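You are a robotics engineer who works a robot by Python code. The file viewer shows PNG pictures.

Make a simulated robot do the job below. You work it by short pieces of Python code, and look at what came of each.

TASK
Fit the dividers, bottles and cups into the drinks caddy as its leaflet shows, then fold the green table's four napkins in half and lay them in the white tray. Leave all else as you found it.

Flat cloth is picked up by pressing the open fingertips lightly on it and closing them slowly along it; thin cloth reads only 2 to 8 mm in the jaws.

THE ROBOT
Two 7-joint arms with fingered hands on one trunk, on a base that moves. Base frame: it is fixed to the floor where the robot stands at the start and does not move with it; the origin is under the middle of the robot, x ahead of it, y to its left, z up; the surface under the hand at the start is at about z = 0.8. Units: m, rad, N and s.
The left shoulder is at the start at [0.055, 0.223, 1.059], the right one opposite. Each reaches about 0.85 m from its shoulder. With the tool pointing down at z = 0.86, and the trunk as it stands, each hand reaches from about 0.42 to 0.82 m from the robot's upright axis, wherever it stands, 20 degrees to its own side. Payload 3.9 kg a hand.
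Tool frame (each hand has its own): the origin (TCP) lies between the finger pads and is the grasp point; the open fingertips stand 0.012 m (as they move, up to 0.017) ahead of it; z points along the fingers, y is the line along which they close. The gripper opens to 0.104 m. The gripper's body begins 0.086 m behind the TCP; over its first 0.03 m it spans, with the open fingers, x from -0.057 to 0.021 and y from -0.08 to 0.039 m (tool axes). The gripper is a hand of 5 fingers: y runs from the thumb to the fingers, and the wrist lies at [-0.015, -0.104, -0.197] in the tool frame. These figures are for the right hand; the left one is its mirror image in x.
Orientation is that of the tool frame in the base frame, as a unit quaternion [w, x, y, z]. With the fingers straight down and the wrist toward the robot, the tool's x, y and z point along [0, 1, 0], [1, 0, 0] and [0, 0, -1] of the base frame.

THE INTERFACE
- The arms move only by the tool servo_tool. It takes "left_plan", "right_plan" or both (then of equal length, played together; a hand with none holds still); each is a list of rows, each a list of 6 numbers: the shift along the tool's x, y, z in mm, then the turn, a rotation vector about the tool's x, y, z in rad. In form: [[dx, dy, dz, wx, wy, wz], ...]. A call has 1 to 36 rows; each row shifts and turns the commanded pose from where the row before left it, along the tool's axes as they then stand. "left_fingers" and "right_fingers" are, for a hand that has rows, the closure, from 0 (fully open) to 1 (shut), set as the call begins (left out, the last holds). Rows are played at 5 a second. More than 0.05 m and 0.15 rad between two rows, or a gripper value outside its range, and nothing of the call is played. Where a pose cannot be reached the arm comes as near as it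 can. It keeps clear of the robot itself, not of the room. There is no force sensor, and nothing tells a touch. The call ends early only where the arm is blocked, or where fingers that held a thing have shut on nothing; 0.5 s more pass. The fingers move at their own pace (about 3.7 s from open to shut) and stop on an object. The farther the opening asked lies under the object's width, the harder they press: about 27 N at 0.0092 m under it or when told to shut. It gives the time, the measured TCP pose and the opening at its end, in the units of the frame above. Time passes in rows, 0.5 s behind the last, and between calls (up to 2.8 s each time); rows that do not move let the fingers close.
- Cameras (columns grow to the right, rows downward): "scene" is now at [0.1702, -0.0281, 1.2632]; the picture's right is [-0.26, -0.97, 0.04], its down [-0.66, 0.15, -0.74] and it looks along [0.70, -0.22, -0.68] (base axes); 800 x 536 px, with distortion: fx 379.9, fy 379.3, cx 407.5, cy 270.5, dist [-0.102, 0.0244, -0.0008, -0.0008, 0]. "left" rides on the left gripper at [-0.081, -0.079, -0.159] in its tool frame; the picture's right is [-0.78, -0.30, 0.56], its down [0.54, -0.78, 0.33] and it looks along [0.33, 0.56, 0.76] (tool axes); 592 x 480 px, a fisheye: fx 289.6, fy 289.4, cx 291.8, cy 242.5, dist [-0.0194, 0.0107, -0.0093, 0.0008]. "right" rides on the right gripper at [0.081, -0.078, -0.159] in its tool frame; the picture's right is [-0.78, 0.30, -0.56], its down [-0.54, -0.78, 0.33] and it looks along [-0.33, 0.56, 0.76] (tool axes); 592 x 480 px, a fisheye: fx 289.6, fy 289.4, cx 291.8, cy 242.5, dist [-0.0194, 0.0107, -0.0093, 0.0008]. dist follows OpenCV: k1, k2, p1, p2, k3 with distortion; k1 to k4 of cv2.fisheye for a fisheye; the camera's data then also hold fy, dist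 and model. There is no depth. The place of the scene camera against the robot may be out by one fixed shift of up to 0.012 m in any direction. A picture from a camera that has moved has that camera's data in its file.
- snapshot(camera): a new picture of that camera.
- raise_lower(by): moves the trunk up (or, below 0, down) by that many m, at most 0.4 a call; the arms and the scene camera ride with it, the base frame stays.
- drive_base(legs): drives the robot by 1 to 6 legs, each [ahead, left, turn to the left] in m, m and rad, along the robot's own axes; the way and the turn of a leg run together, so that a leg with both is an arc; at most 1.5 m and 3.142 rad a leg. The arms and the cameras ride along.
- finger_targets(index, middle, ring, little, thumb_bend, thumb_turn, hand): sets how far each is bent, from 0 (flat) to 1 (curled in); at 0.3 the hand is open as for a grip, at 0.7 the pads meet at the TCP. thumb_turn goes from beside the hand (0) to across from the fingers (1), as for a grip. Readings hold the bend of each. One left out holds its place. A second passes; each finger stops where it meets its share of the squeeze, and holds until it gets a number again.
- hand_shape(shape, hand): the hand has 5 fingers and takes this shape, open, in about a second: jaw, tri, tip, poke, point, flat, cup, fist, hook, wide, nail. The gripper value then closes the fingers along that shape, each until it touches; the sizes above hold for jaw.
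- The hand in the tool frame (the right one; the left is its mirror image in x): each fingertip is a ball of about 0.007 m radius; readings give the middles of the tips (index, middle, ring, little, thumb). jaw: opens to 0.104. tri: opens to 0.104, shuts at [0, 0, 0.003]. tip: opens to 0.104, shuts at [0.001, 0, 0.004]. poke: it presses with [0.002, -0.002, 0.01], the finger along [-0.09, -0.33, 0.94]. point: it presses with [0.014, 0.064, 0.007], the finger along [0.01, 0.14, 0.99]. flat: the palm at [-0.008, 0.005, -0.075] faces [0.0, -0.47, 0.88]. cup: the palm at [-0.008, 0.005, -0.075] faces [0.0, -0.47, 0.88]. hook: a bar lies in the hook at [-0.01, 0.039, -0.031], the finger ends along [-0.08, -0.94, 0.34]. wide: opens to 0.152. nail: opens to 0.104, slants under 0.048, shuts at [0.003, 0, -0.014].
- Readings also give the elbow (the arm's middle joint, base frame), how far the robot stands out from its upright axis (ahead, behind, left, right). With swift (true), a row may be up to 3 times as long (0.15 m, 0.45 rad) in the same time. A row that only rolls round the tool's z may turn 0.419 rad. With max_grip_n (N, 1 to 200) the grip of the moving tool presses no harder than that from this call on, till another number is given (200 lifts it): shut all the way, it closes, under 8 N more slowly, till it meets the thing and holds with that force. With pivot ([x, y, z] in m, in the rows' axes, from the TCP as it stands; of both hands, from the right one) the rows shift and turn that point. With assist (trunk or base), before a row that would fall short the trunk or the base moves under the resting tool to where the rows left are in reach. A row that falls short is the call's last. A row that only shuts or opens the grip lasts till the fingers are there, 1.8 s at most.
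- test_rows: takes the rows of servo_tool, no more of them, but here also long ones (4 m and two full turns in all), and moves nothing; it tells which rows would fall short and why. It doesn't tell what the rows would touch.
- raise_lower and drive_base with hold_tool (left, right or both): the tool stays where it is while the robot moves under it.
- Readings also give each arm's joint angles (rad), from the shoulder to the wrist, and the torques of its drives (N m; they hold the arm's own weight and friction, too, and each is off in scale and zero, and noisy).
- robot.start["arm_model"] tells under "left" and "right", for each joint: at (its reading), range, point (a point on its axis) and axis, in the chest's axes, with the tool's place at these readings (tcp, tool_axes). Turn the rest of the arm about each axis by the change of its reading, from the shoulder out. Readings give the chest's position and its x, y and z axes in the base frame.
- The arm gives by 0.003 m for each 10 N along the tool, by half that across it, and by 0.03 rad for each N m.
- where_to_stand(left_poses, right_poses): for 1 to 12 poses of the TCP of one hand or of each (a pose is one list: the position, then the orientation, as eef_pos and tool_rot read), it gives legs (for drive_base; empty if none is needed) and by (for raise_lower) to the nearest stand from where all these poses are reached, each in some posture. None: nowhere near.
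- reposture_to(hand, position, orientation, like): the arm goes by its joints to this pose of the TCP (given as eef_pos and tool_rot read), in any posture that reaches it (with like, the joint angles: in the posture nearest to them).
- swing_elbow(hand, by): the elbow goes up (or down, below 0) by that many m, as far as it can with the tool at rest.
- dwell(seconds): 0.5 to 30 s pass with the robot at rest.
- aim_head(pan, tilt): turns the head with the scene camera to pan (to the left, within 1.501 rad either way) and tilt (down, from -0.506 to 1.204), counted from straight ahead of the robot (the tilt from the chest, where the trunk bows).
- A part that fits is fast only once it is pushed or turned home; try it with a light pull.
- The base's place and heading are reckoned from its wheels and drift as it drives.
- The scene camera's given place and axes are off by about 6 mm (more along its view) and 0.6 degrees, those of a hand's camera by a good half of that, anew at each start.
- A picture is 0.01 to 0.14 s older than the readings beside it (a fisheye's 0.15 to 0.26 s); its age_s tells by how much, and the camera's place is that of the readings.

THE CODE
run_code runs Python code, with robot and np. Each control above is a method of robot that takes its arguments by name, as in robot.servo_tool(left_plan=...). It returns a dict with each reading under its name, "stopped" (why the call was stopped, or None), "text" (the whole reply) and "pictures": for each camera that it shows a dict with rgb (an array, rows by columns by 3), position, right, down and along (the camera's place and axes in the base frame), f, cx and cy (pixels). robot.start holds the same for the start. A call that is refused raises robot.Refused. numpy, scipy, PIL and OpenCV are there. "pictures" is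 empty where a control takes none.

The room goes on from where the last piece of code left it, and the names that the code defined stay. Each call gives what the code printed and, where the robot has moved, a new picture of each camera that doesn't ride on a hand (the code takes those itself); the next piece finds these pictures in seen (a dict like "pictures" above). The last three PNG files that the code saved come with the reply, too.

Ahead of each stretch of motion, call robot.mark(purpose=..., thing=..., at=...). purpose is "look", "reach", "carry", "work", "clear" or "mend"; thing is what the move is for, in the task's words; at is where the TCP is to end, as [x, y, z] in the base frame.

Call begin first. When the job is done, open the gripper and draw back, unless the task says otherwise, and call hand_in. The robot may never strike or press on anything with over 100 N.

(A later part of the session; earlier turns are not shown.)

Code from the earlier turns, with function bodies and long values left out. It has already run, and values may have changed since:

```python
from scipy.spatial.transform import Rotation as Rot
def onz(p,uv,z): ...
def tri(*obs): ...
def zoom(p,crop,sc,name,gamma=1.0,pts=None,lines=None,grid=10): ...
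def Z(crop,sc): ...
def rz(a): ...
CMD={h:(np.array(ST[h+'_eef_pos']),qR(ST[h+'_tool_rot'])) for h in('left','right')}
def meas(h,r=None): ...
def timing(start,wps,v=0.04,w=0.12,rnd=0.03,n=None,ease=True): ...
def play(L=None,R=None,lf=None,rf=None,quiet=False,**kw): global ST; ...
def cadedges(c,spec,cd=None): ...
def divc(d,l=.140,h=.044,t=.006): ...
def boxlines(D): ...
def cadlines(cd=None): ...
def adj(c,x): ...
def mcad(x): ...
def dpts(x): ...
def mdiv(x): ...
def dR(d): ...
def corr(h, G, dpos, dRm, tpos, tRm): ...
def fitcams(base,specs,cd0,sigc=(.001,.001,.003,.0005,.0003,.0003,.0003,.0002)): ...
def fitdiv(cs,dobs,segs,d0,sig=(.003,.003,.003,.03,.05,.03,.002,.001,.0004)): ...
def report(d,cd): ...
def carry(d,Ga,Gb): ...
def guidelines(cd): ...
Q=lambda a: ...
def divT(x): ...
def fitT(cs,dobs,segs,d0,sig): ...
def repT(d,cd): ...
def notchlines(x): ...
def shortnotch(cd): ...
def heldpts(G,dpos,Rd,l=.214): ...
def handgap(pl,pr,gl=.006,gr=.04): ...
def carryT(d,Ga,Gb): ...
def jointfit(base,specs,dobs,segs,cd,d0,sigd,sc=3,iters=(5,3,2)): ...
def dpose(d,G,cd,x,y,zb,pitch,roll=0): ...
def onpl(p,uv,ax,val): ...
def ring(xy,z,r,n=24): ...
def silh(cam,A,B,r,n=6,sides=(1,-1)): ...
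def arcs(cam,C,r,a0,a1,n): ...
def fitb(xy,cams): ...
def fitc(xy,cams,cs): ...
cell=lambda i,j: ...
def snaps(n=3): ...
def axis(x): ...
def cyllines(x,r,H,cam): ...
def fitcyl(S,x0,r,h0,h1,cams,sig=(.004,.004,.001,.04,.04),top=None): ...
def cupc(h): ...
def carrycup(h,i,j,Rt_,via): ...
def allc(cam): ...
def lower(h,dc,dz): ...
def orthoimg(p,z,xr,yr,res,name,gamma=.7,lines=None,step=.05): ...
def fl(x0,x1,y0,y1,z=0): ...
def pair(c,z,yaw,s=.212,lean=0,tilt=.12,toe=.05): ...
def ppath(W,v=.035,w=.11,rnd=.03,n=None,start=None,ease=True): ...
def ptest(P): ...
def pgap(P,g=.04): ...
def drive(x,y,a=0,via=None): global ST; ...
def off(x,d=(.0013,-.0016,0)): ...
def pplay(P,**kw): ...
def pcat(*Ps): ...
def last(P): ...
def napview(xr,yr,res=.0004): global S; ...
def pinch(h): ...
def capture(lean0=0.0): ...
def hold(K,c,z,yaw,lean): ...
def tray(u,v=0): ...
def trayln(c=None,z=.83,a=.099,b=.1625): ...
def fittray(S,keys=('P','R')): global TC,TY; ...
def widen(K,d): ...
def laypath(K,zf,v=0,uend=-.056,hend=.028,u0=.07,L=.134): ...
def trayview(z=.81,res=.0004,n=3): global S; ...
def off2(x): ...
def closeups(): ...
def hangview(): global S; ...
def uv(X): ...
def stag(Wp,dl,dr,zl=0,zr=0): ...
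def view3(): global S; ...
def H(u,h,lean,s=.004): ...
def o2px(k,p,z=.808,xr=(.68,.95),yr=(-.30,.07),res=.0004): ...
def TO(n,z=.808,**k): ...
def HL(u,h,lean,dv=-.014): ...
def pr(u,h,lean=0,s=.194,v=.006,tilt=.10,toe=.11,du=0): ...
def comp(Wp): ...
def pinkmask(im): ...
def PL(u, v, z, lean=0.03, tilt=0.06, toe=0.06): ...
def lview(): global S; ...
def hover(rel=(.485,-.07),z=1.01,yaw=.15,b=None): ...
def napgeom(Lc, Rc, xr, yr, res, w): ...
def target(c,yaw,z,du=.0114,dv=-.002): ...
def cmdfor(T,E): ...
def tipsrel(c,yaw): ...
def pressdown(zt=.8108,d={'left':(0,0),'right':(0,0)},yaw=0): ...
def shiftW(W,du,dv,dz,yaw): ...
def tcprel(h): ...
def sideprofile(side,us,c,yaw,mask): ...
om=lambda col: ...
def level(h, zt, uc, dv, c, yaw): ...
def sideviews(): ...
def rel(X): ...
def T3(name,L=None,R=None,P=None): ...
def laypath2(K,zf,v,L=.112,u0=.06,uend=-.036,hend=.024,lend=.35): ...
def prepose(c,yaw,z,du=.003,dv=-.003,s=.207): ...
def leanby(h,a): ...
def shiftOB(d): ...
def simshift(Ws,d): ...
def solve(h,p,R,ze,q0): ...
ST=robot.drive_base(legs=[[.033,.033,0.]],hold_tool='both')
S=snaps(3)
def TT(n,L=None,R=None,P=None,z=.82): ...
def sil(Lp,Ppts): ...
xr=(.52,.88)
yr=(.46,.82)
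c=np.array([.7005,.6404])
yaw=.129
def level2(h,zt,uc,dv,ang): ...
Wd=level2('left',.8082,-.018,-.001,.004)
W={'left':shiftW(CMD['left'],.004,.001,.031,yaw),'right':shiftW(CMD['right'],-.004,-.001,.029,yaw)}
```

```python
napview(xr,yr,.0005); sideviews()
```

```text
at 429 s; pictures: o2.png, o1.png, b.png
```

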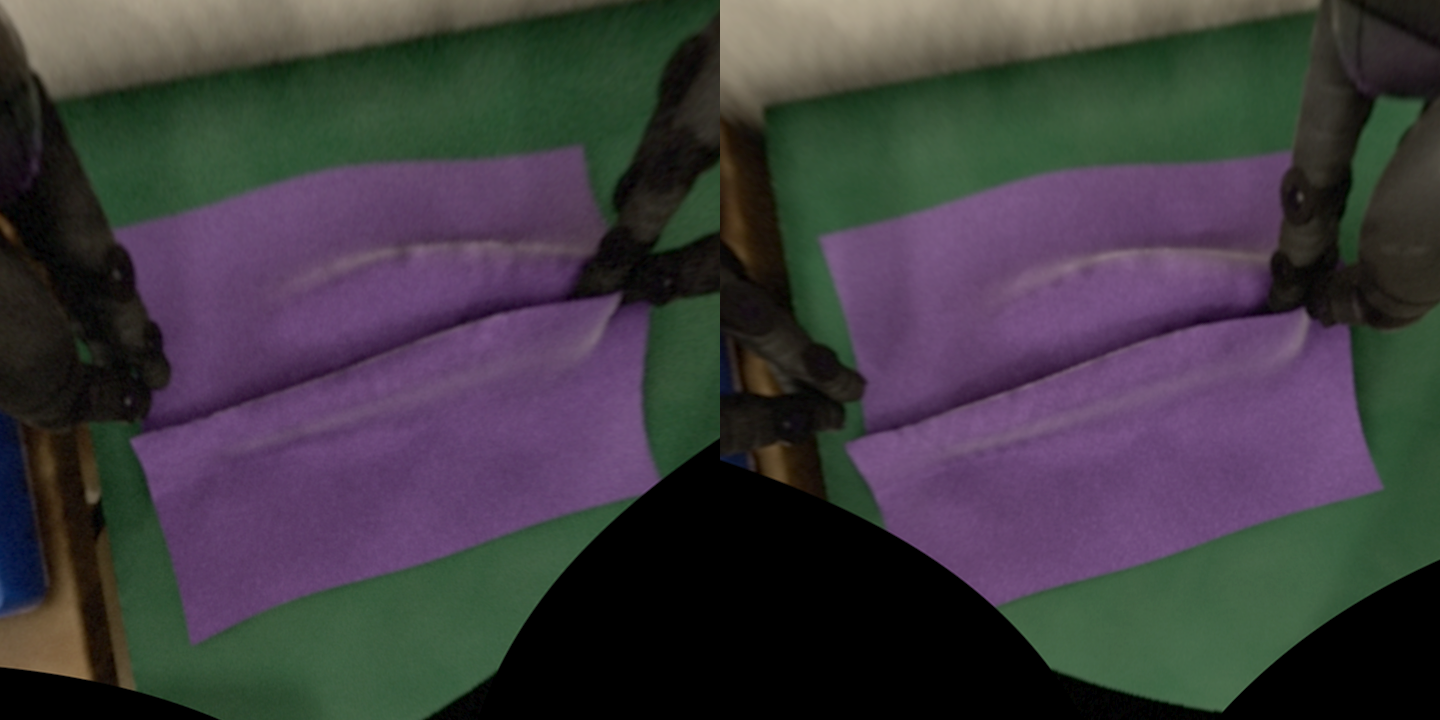

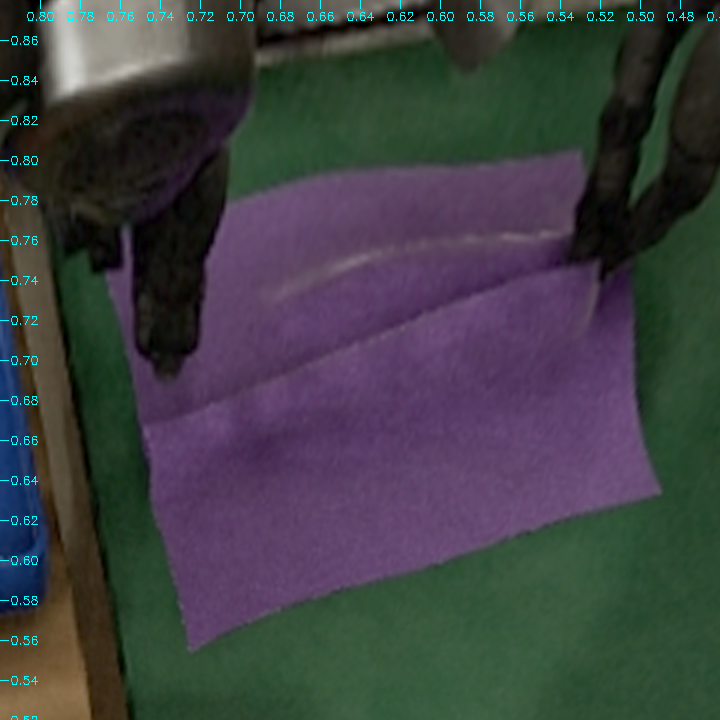

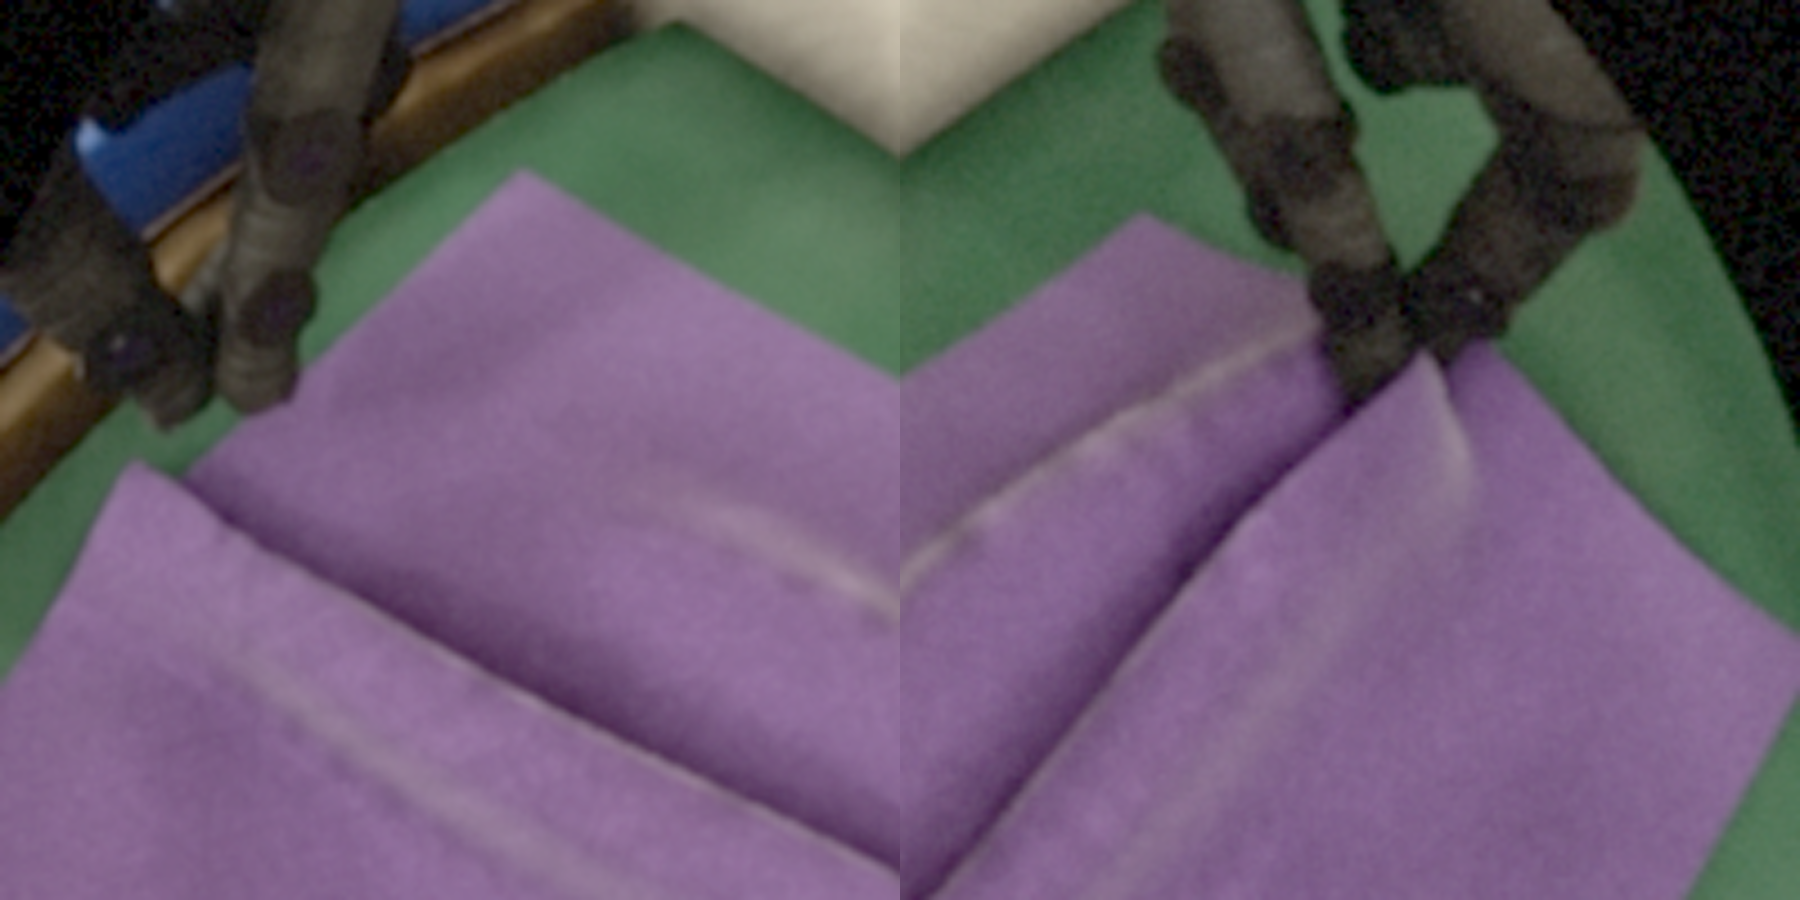

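```python
def TP(n,L=None,R=None,P=None):
    a=[]
    if L: a.append((S['L'],o2px('L',L,.804,xr,yr,.0005)))
    if R: a.append((S['R'],o2px('R',(R[0]-720,R[1]),.804,xr,yr,.0005)))
    if P: a.append((S['P'],o2px('P',P,.804,xr,yr,.0005)))
    X,e=tri(*a); print(n,rel(X),e); return X
TP('crest',(131,438),(846,443),(143,428)); TP('NL',(192,645),None,(191,652)); TP('FL',None,(820,238),None) if 0 else None
for n,k,p in[('FL','R',(100,238)),('NL','L',(192,645)),('FR','L',(583,146)),('NR','R',(663,489)),('kink','L',(151,490)),('under','L',(143,430)),('underR','R',(146,432))]:
    print(n,rel(np.array([xr[1]-p[1]*.0005,yr[1]-p[0]*.0005,.804])))
tipsrel(c,yaw)
S=snaps(6)
zoom(S['R'],(0,110,110,220),10,'R.png',.5,grid=0); zoom(S['L'],(270,260,390,380),9,'L.png',.5,grid=0)
```

```text
crest [-0.0291  0.1135  0.8138] [array([1.4, 0.3]), array([ 0.1, -0.7]), array([-0.3, -0.2])]
NL [-0.1318  0.102   0.8005] [array([ 0.6, -0. ]), array([-0.3, -0.1])]
FL [0.0767 0.1207 0.804 ]
NL [-0.1311  0.1013  0.804 ]
FR [ 0.0912 -0.1247  0.804 ]
NR [-0.084  -0.1423  0.804 ]
kink [-0.0516  0.1117  0.804 ]
under [-0.0213  0.1118  0.804 ]
underR [-0.0225  0.1104  0.804 ]
left [array([-0.0119,  0.0922,  0.8396]), array([-0.0105,  0.1101,  0.838 ]), array([-0.0203,  0.1015,  0.8401])]
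right [array([ 0.0007, -0.0939,  0.8386]), array([ 0.0155, -0.1105,  0.8387]), array([-0.0003, -0.1072,  0.8397])]
at 429 s; pictures: R.png, L.png
```

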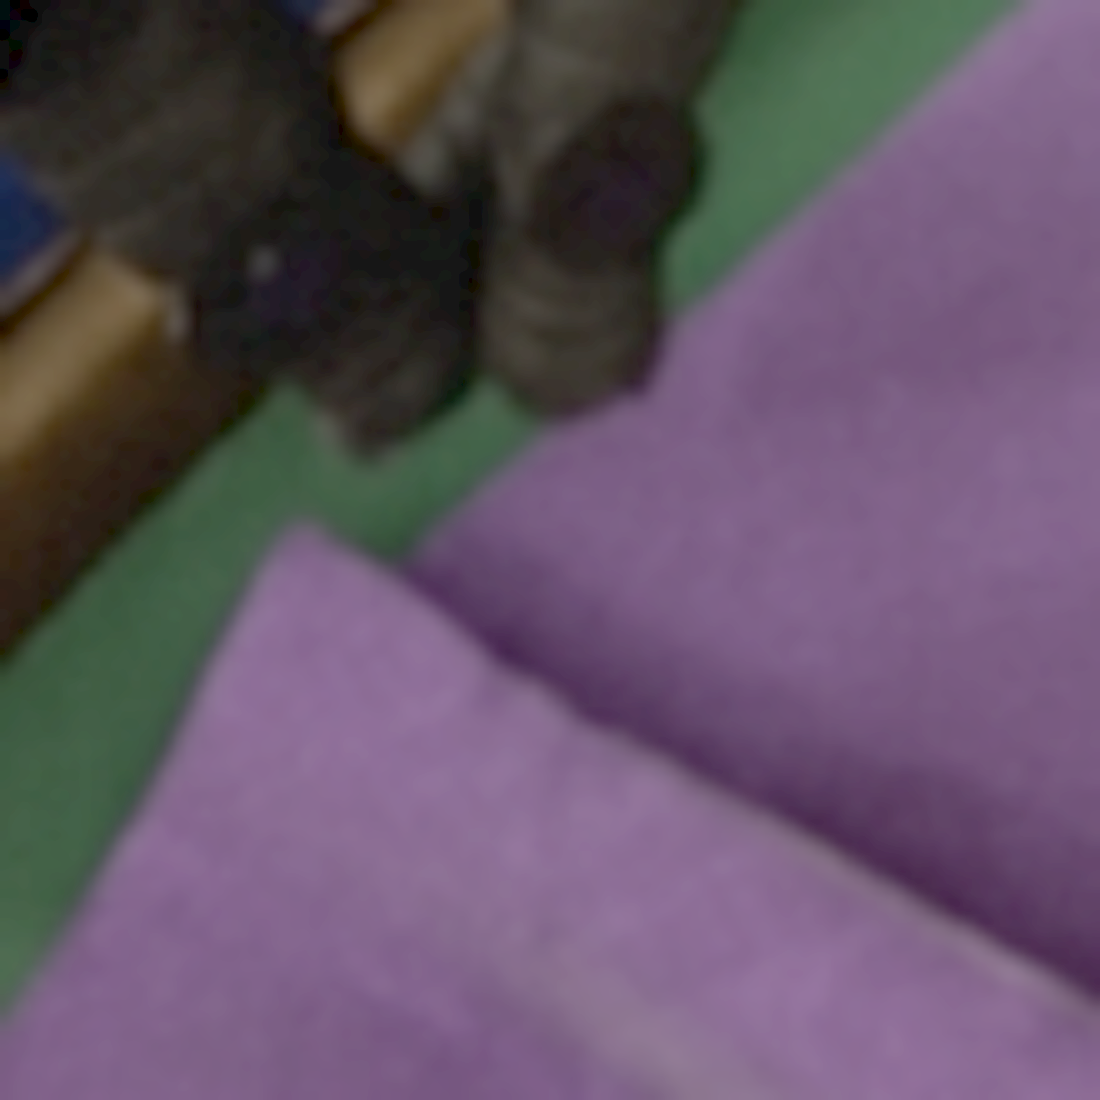

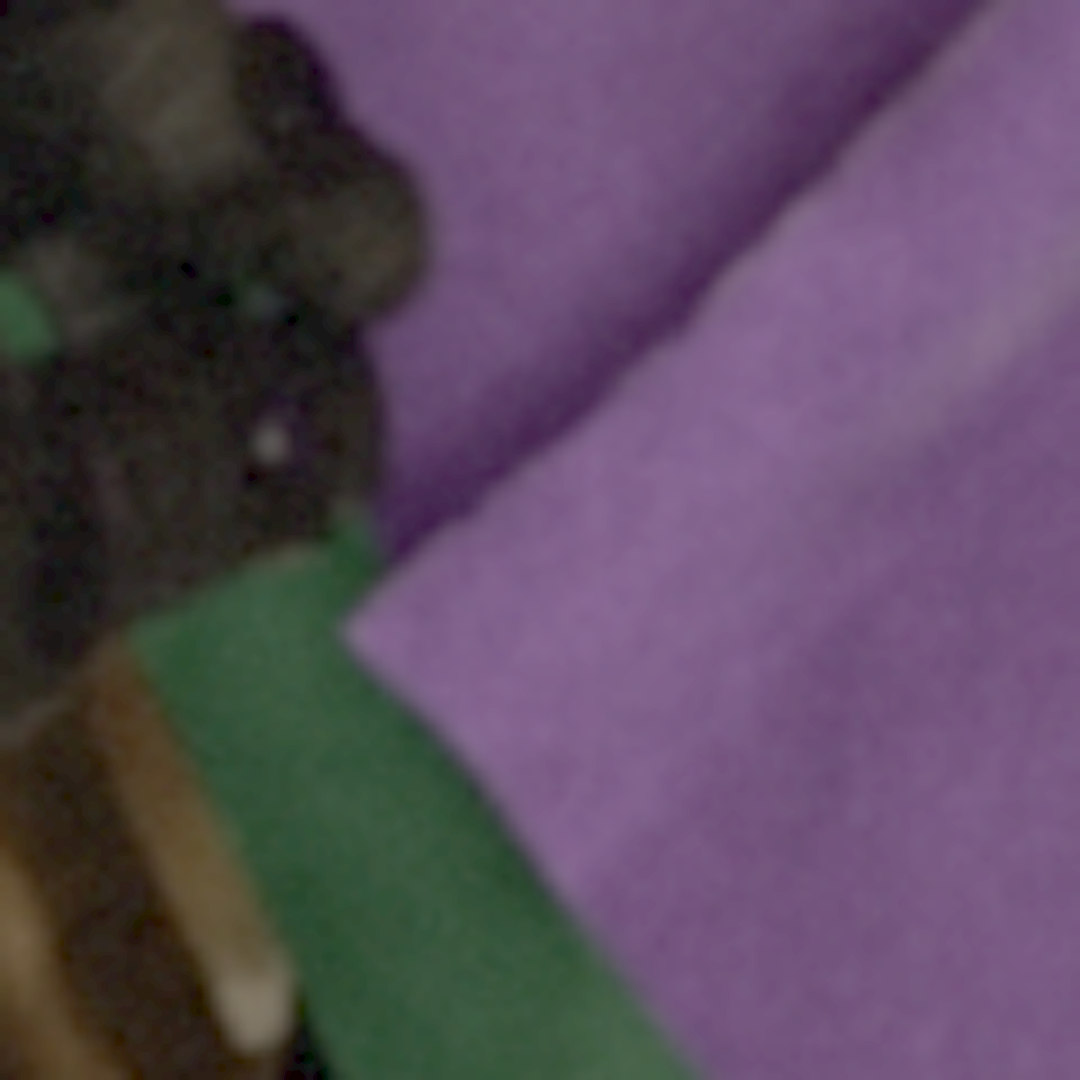

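```python
def leftpose(uc,vc,zt,dyaw,lean=0):
    m=pinch('left'); Q=rz(dyaw)@Rot.from_rotvec(-lean*(rz(yaw)@[0,1,0])).as_matrix()
    m2=np.r_[c+rz(yaw)[:2,:2]@[uc,vc],zt]
    p,R=CMD['left']; mm=p+R@[0,-.0005,.0033]
    return (m2+Q@(p-mm),Q@R)
for dy in(0,.08,.15):
    Wd=leftpose(-.038,.092,.8115,dy)
    print(dy,handgap(Wd,CMD['right'],.045,.005), handgap((Wd[0]+[0,0,.028],Wd[1]),CMD['right'],.045,.005))
```

```text
0 (np.float64(0.0266), 'cam', 'cam') (np.float64(0.0226), 'cam', 'cam')
0.08 (np.float64(0.0179), 'cam', 'cam') (np.float64(0.0134), 'cam', 'cam')
0.15 (np.float64(0.0104), 'cam', 'cam') (np.float64(0.0054), 'cam', 'cam')
at 429 s; pictures: none, as the robot has not moved
```

```python
Wd=leftpose(-.038,.092,.8115,.05)
W2=(Wd[0]+[0,0,.026],Wd[1])
robot.mark(purpose='mend',thing='purple napkin',at=Wd[0].tolist())
ps=timing(CMD['left'],[W2],n=6)+timing(W2,[Wd],n=6)
try:
    play(L=ps,lf=.57,max_grip_n=200)
except RuntimeError as x: print('stop',x)
tipsrel(c,yaw); print({k:ST[k] for k in ST if 'fingertips' in k or 'gap' in k})
```

```text
left pos [0.6517 0.7268 0.8146] err mm [ 0.3 -0.2 -0.2] rot err [0.004 0.003 0.001] gap 0.0432 elbow [0.445, 1.031, 1.063] 
   q [1.765, 0.159, -1.756, 1.485, 0.949, -1.262, 1.566] tq [18.61, 0.73, 4.79, -0.03, -0.94, 0.06, -0.11]
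left [array([-0.0083,  0.0815,  0.8113]), array([-0.0071,  0.0976,  0.8103]), array([-0.0686,  0.0937,  0.8116])]
right [array([ 0.0007, -0.0939,  0.8384]), array([ 0.0155, -0.1105,  0.8385]), array([-0.0003, -0.1072,  0.8395])]
{'left_finger_gap': 0.0432, 'left_fingertips': [[-0.0083, 0.0296, 0.0041], [0.0079, 0.0297, 0.0041], [0.0243, -0.0072, -0.0564], [0.0362, -0.0085, -0.0625], [-0.0001, -0.0314, 0.0027]], 'right_finger_gap': 0.0031, 'right_fingertips': [[0.0091, 0.0004, 0.0023], [-0.0089, 0.0134, 0.0012], [-0.0258, -0.0043, -0.0661], [-0.0372, -0.0052, -0.0706], [-0.0039, -0.002, 0.0003]]}
at 432 s; pictures: scene
```

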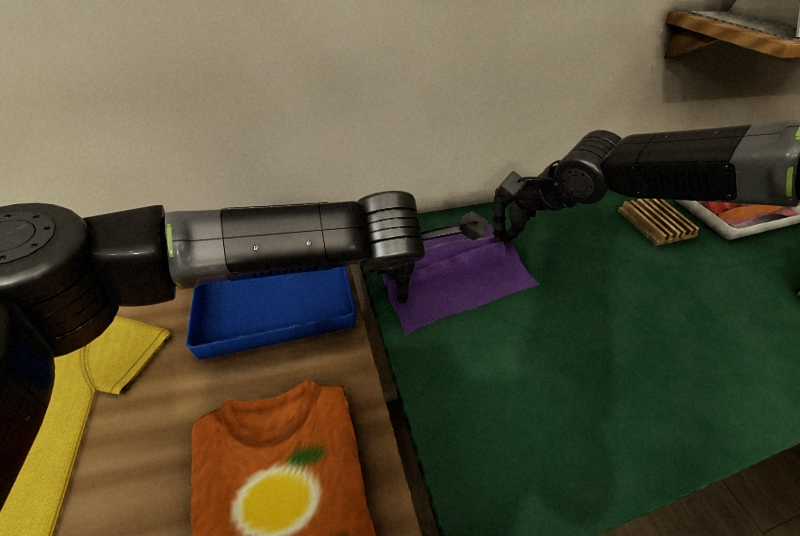

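```python
napview(xr,yr,.0005); zoom(S['R'],(0,110,130,240),8,'R.png',.5,grid=0)
```

```text
at 432 s; pictures: o2.png, o1.png, R.png
```

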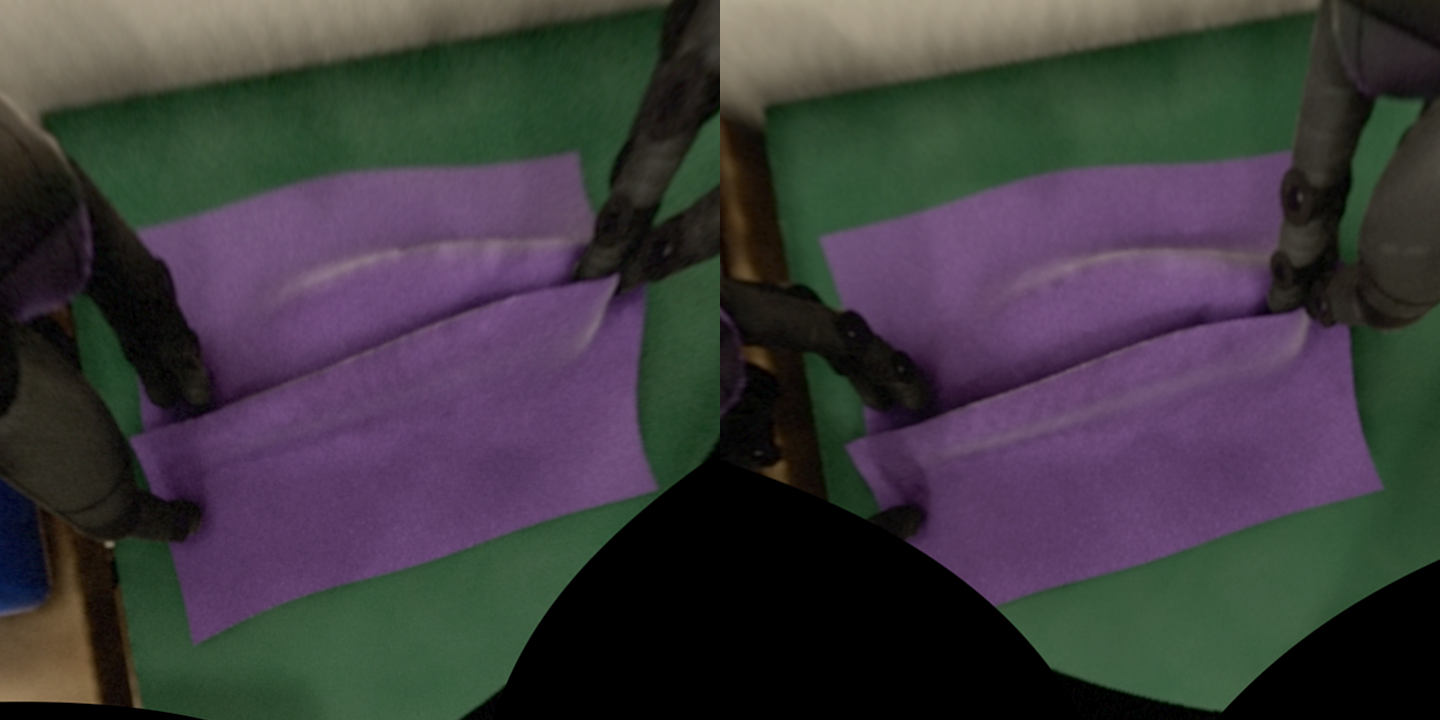

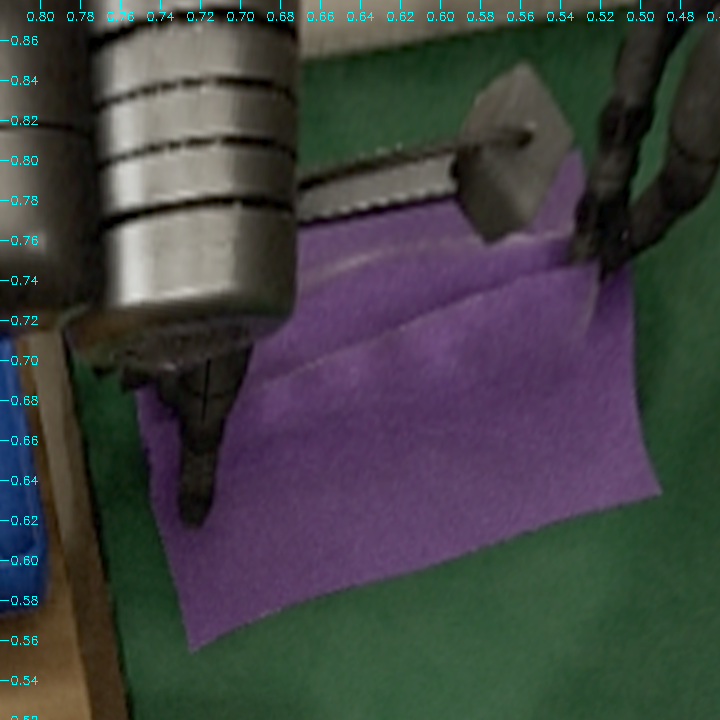

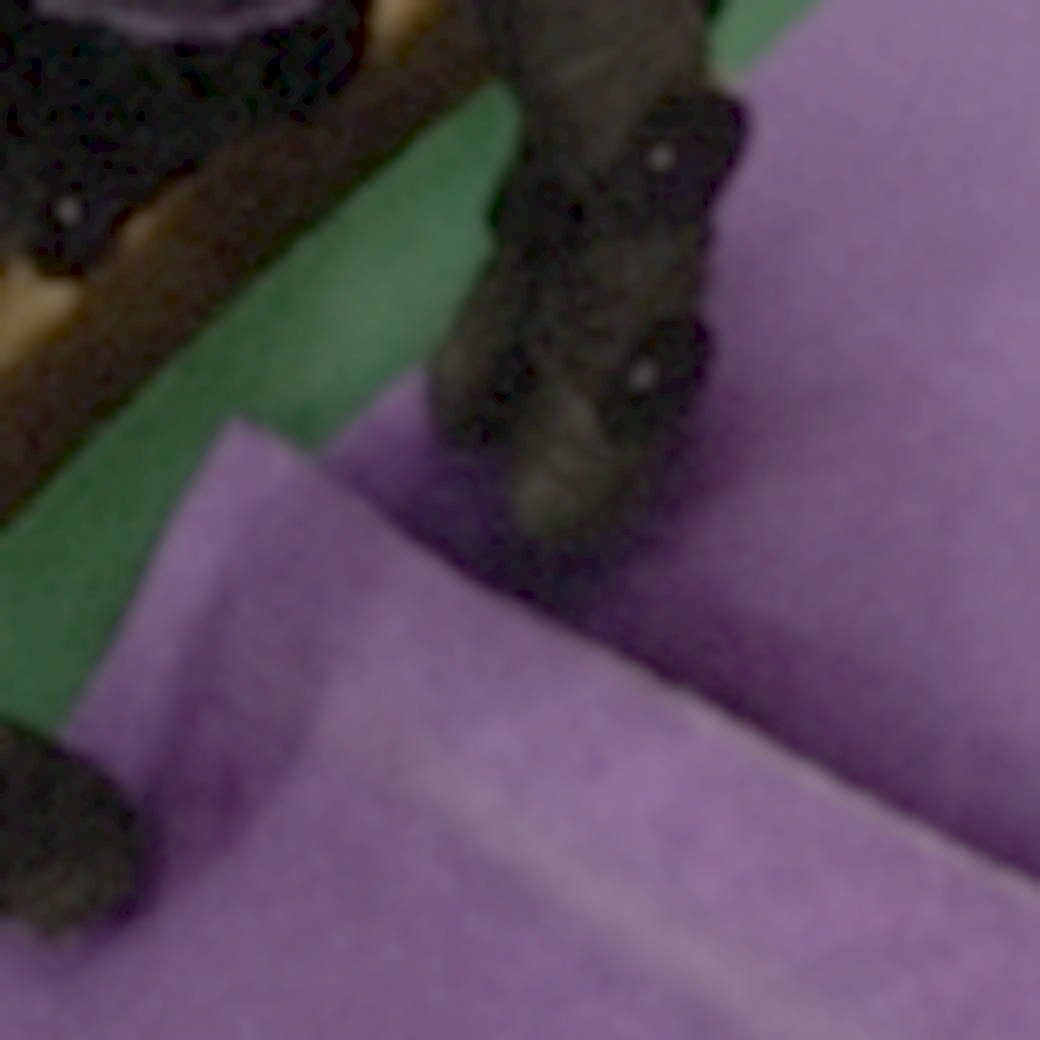

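```python
Wd=(CMD['left'][0]+[0,0,.0012],CMD['left'][1])
try:
    play(L=[Wd]*11,lf=1.,max_grip_n=7)
except RuntimeError as e: print('stop',e)
tipsrel(c,yaw); print({k:ST[k] for k in ST if 'fingertips' in k or 'gap' in k})
```

```text
left pos [0.651  0.7269 0.8163] err mm [-0.4 -0.1  0.3] rot err [0.004 0.003 0.001] gap 0.0 elbow [0.445, 1.032, 1.064] 
   q [1.766, 0.161, -1.754, 1.489, 0.953, -1.265, 1.566] tq [18.68, 0.63, 4.74, -0.16, -0.8, -0.25, -0.24]
left [array([-0.0349,  0.0827,  0.8132]), array([-0.0345,  0.1005,  0.8107]), array([-0.049 ,  0.0926,  0.812 ])]
right [array([ 0.0008, -0.0938,  0.8383]), array([ 0.0156, -0.1104,  0.8384]), array([-0.0002, -0.1071,  0.8394])]
{'left_finger_gap': 0.0, 'left_fingertips': [[-0.009, 0.0036, 0.0037], [0.0089, 0.0029, 0.0051], [0.0245, -0.0075, -0.0603], [0.0367, -0.0085, -0.0664], [0.0, -0.0111, 0.0042]], 'right_finger_gap': 0.003, 'right_fingertips': [[0.0091, 0.0004, 0.0023], [-0.0089, 0.0134, 0.0012], [-0.0258, -0.0043, -0.0661], [-0.0372, -0.0052, -0.0706], [-0.0039, -0.002, 0.0003]]}
at 434 s; pictures: scene
```

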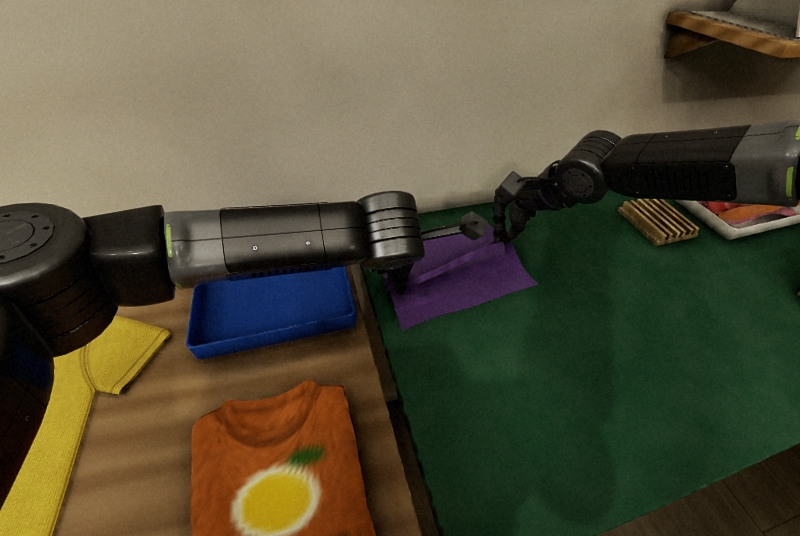

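```python
napview(xr,yr,.0005); zoom(S['R'],(0,110,130,240),8,'R.png',.5,grid=0)
```

```text
at 434 s; pictures: o2.png, o1.png, R.png
```

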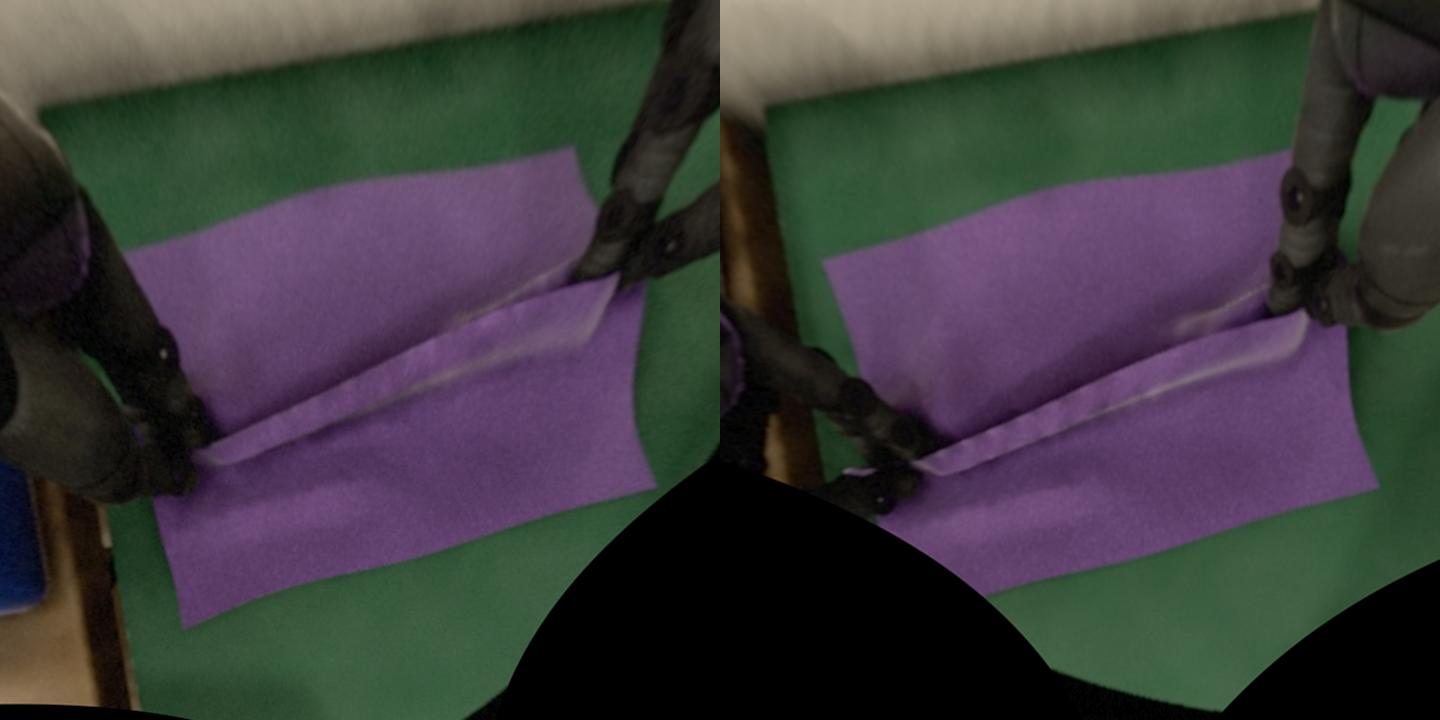

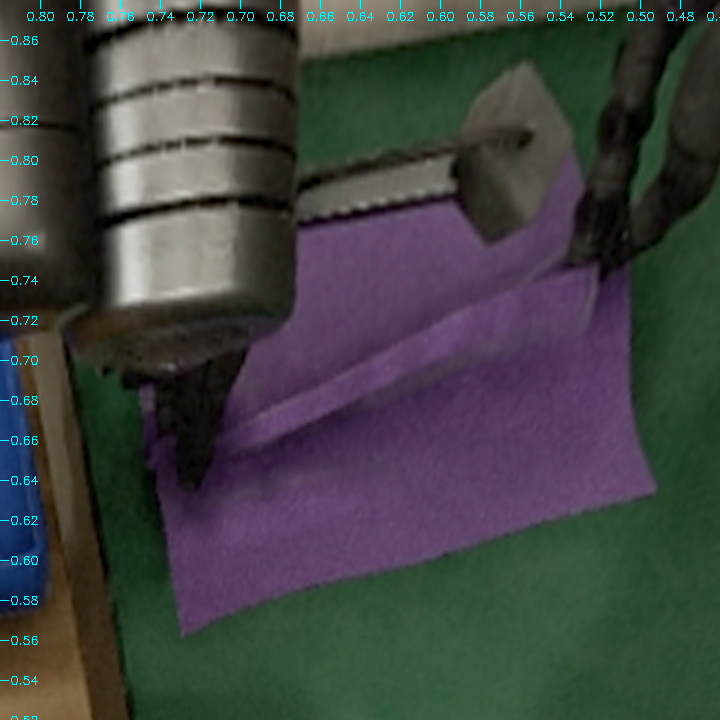

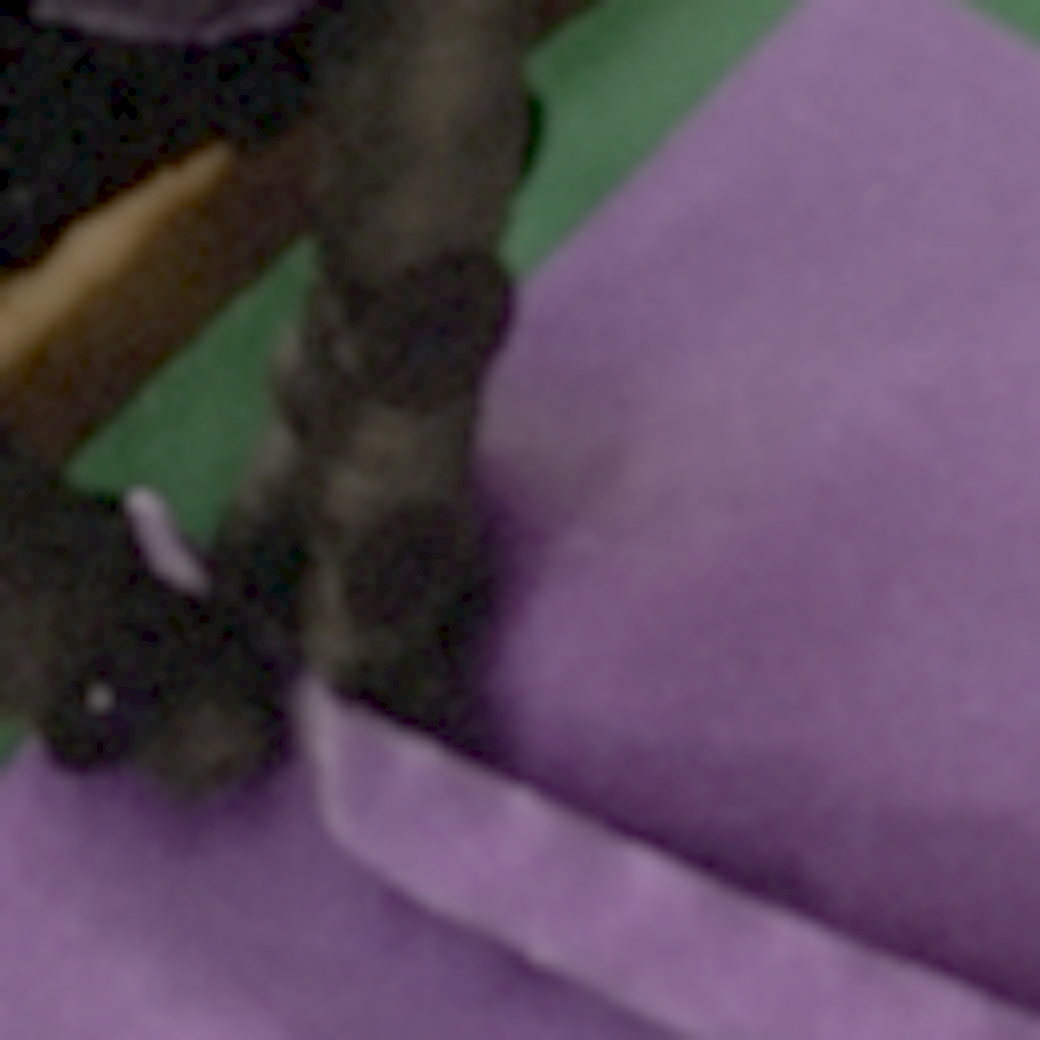

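```python
robot.mark(purpose='work',thing='purple napkin',at=(meas('right')[0]+[-.02,0,.04]).tolist())
try:
    play(L=[CMD['left']],lf=1.,max_grip_n=12,quiet=True)
except RuntimeError as e: print('stop',e)
def movepinch(h,uc,vc,zt,dyaw=0):
    m=pinch(h); Q=rz(dyaw); m2=np.r_[c+rz(yaw)[:2,:2]@[uc,vc],zt]
    return (m2+Q@(CMD[h][0]-m),Q@CMD[h][1])
W1={'left':movepinch('left',-.036,.094,.84,-.02),'right':movepinch('right',-.002,-.106,.85)}
W2={'left':movepinch('left',-.021,.098,.88,-.05),'right':movepinch('right',-.017,-.109,.88)}
P=ppath([W1,W2],v=.011,rnd=.01); print(len(P['left']),pgap(P,.005))
try:
    pplay(P)
except RuntimeError as e: print('stop',e)
tipsrel(c,yaw); print({k:ST[k] for k in ST if 'fingertips' in k or 'gap' in k})
```

```text
9 0.0171
left pos [0.6713 0.7339 0.8836] err mm [ 0.2 -1.  -0.2] rot err [ 0.    -0.003 -0.001] gap 0.0 elbow [0.441, 1.04, 1.101] 
   q [1.878, 0.185, -1.7, 1.438, 1.091, -1.255, 1.396] tq [19.38, 0.86, 4.63, -0.28, -0.87, -0.3, -0.2]
right pos [0.6948 0.5314 0.8815] err mm [-0.   0.2  0.2] rot err [0.001 0.002 0.   ] gap 0.003 elbow [0.345, 0.349, 1.188] 
   q [-0.813, 2.436, 0.7, 1.552, 1.775, -0.543, 0.538] tq [16.69, 2.72, 5.73, -3.74, -0.37, 0.46, -0.05]
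left [array([-0.0146,  0.0855,  0.8804]), array([-0.0136,  0.1059,  0.8781]), array([-0.0284,  0.0954,  0.8798])]
right [array([-0.0202, -0.0981,  0.8798]), array([-0.0054, -0.1147,  0.8799]), array([-0.0213, -0.1114,  0.8809])]
{'left_finger_gap': 0.0, 'left_fingertips': [[-0.0104, 0.0035, 0.004], [0.0101, 0.0021, 0.0049], [0.0249, -0.0038, -0.0653], [0.0367, -0.0049, -0.0707], [-0.0022, -0.0113, 0.0038]], 'right_finger_gap': 0.003, 'right_fingertips': [[0.0091, 0.0004, 0.0023], [-0.0089, 0.0134, 0.0012], [-0.0258, -0.0043, -0.0661], [-0.0372, -0.0052, -0.0706], [-0.0039, -0.002, 0.0003]]}
at 438 s; pictures: scene
```

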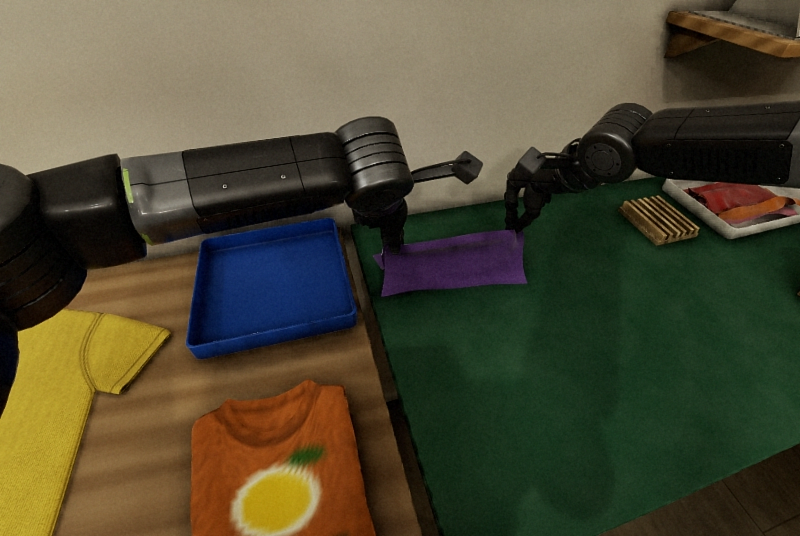

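```python
S=snaps(5)
zoom(S['L'],(260,60,592,440),3,'L.png',.5,grid=20)
zoom(S['R'],(0,60,332,440),3,'R.png',.5,grid=20)
zoom(S['P'],(340,180,560,340),5,'P.png',.5,grid=20)
```

```text
at 438 s; pictures: L.png, R.png, P.png
```

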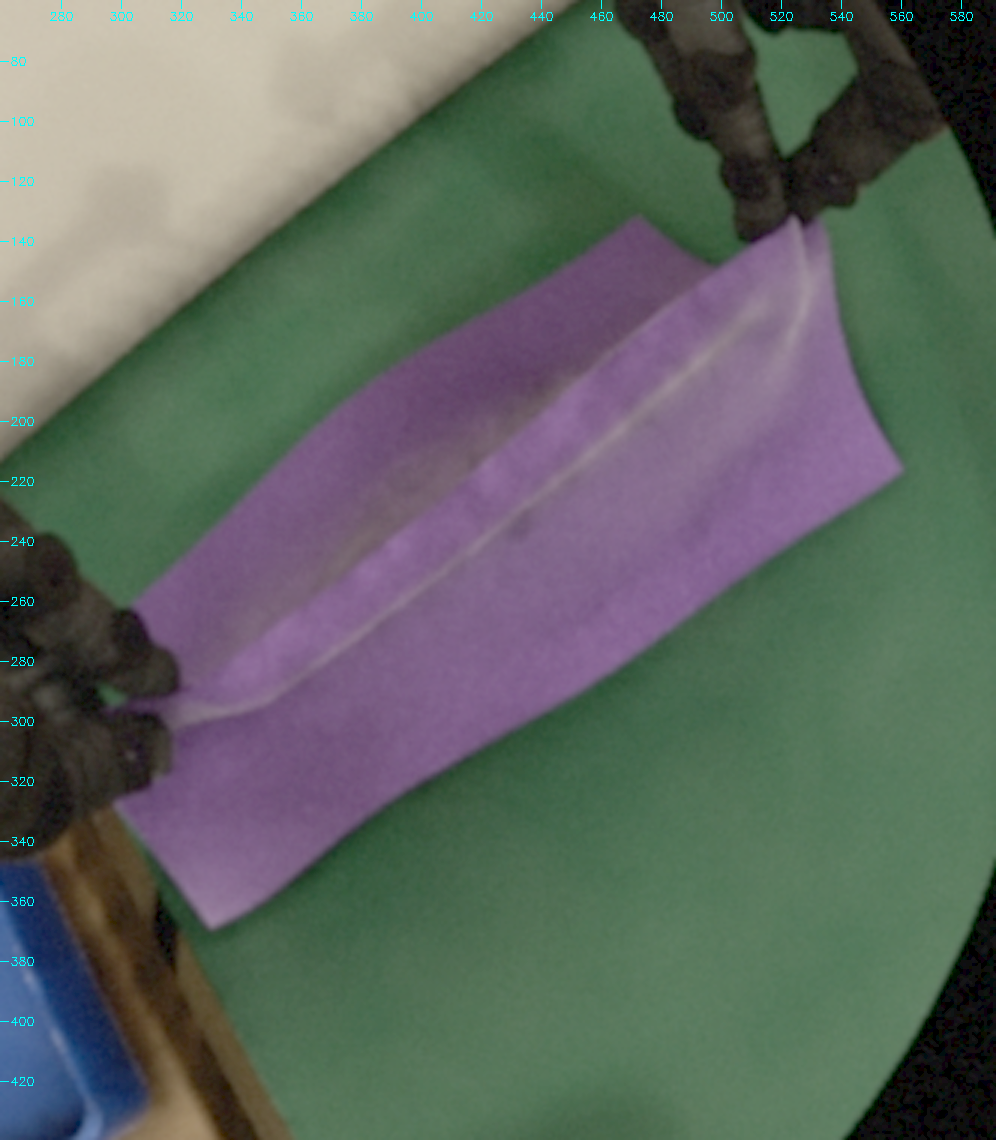

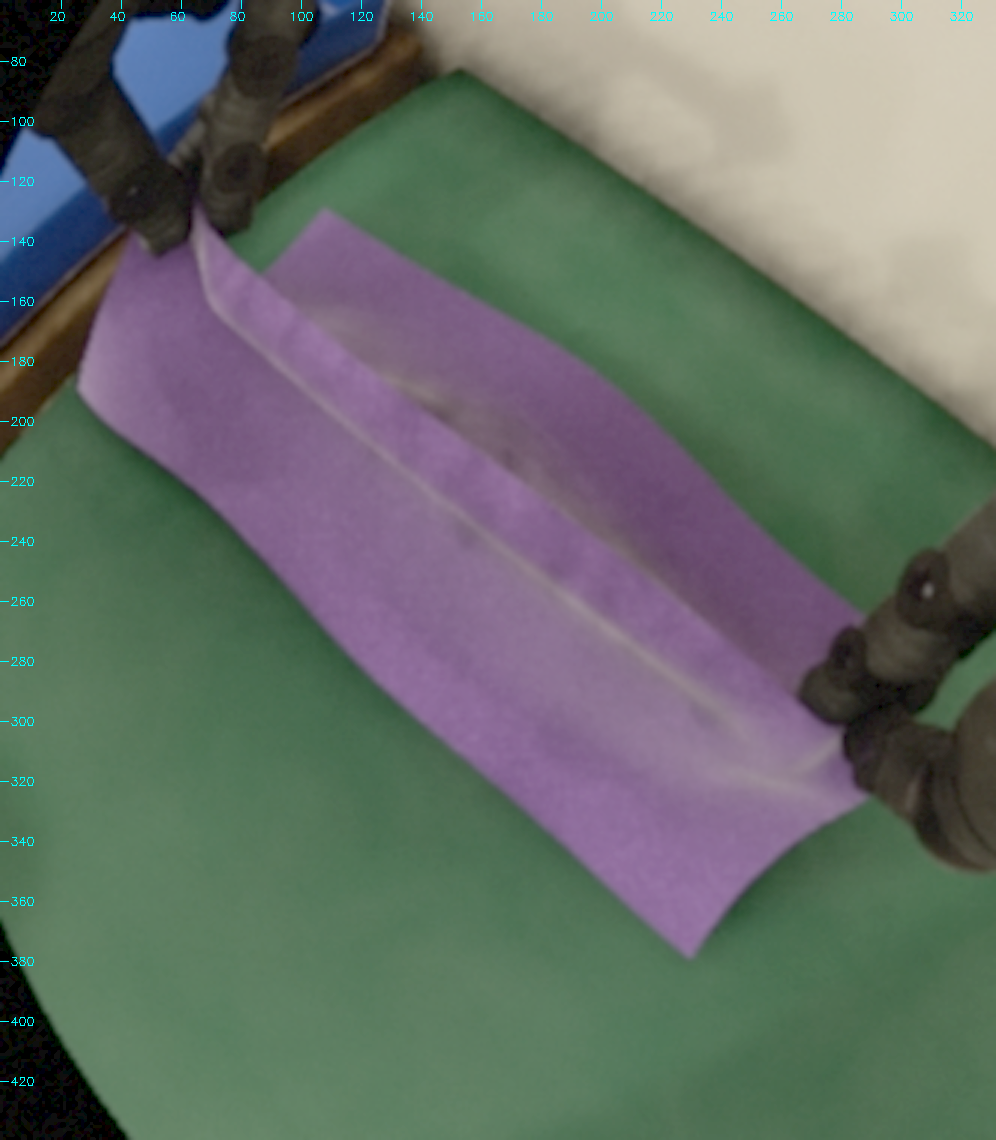

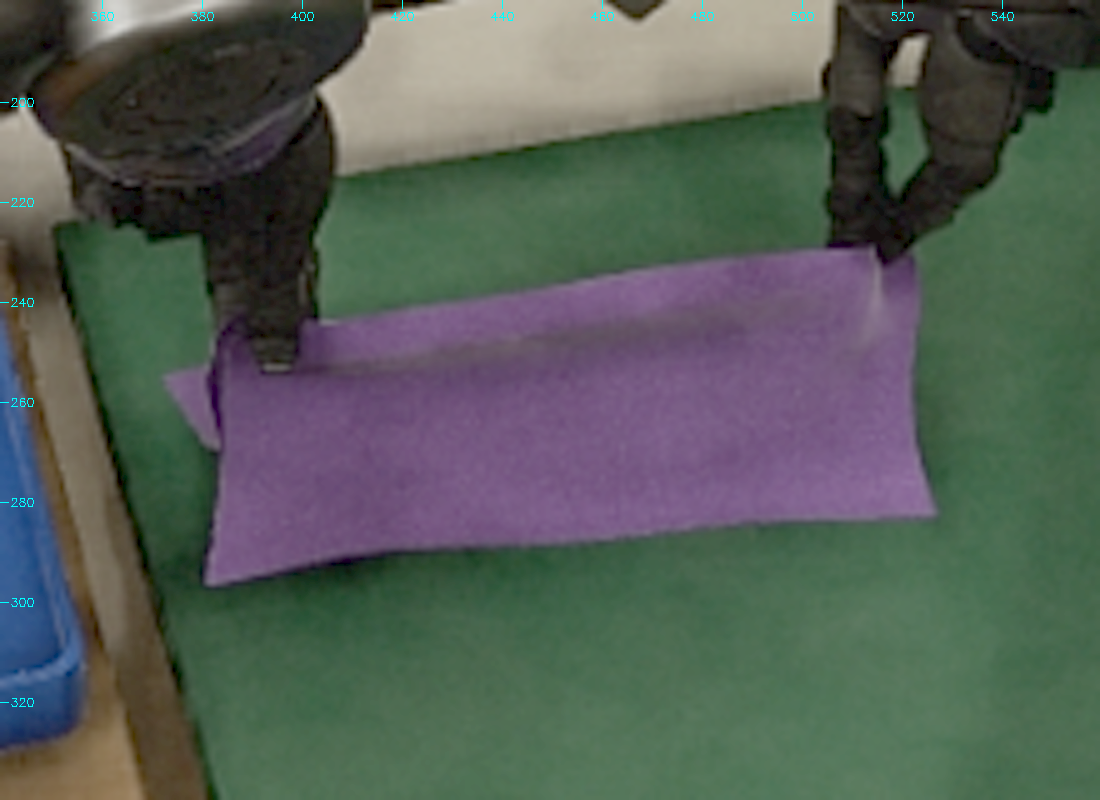

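```python
zl=Z((260,60),3); zr=Z((0,60),3); zp=Z((340,180),5)
T3('NL',(211,931),(76,390),(204,586)); T3('NR',(904,469),(691,960),(937,516)); T3('FL',None,(325,207),(163,377))
X=np.ravel(onz(S['L'],zl(638,215),.801)); print('FR',rel(X),np.linalg.norm(X-pinch('right')))
print(rel(pinch('left')),rel(pinch('right')))
```

```text
NL [-0.0585  0.1255  0.8098] [array([ 0.8, -0.5]), array([-0.4, -0.7]), array([-0. ,  0.2])] dist to pinches 0.0845 0.2483
NR [-0.0763 -0.1237  0.8011] [array([0.2, 0.3]), array([-0.2, -0.8]), array([ 0.4, -0. ])] dist to pinches 0.2393 0.1001
FL [0.0526 0.1201 0.8001] [array([-0.1,  0.3]), array([-0.1, -0.2])] dist to pinches 0.1112 0.2525
FR [ 0.0542 -0.1285  0.801 ] 0.10844876222553866
[-0.0213  0.0955  0.8795] [-0.017  -0.1089  0.8804]
at 438 s; pictures: none, as the robot has not moved
```

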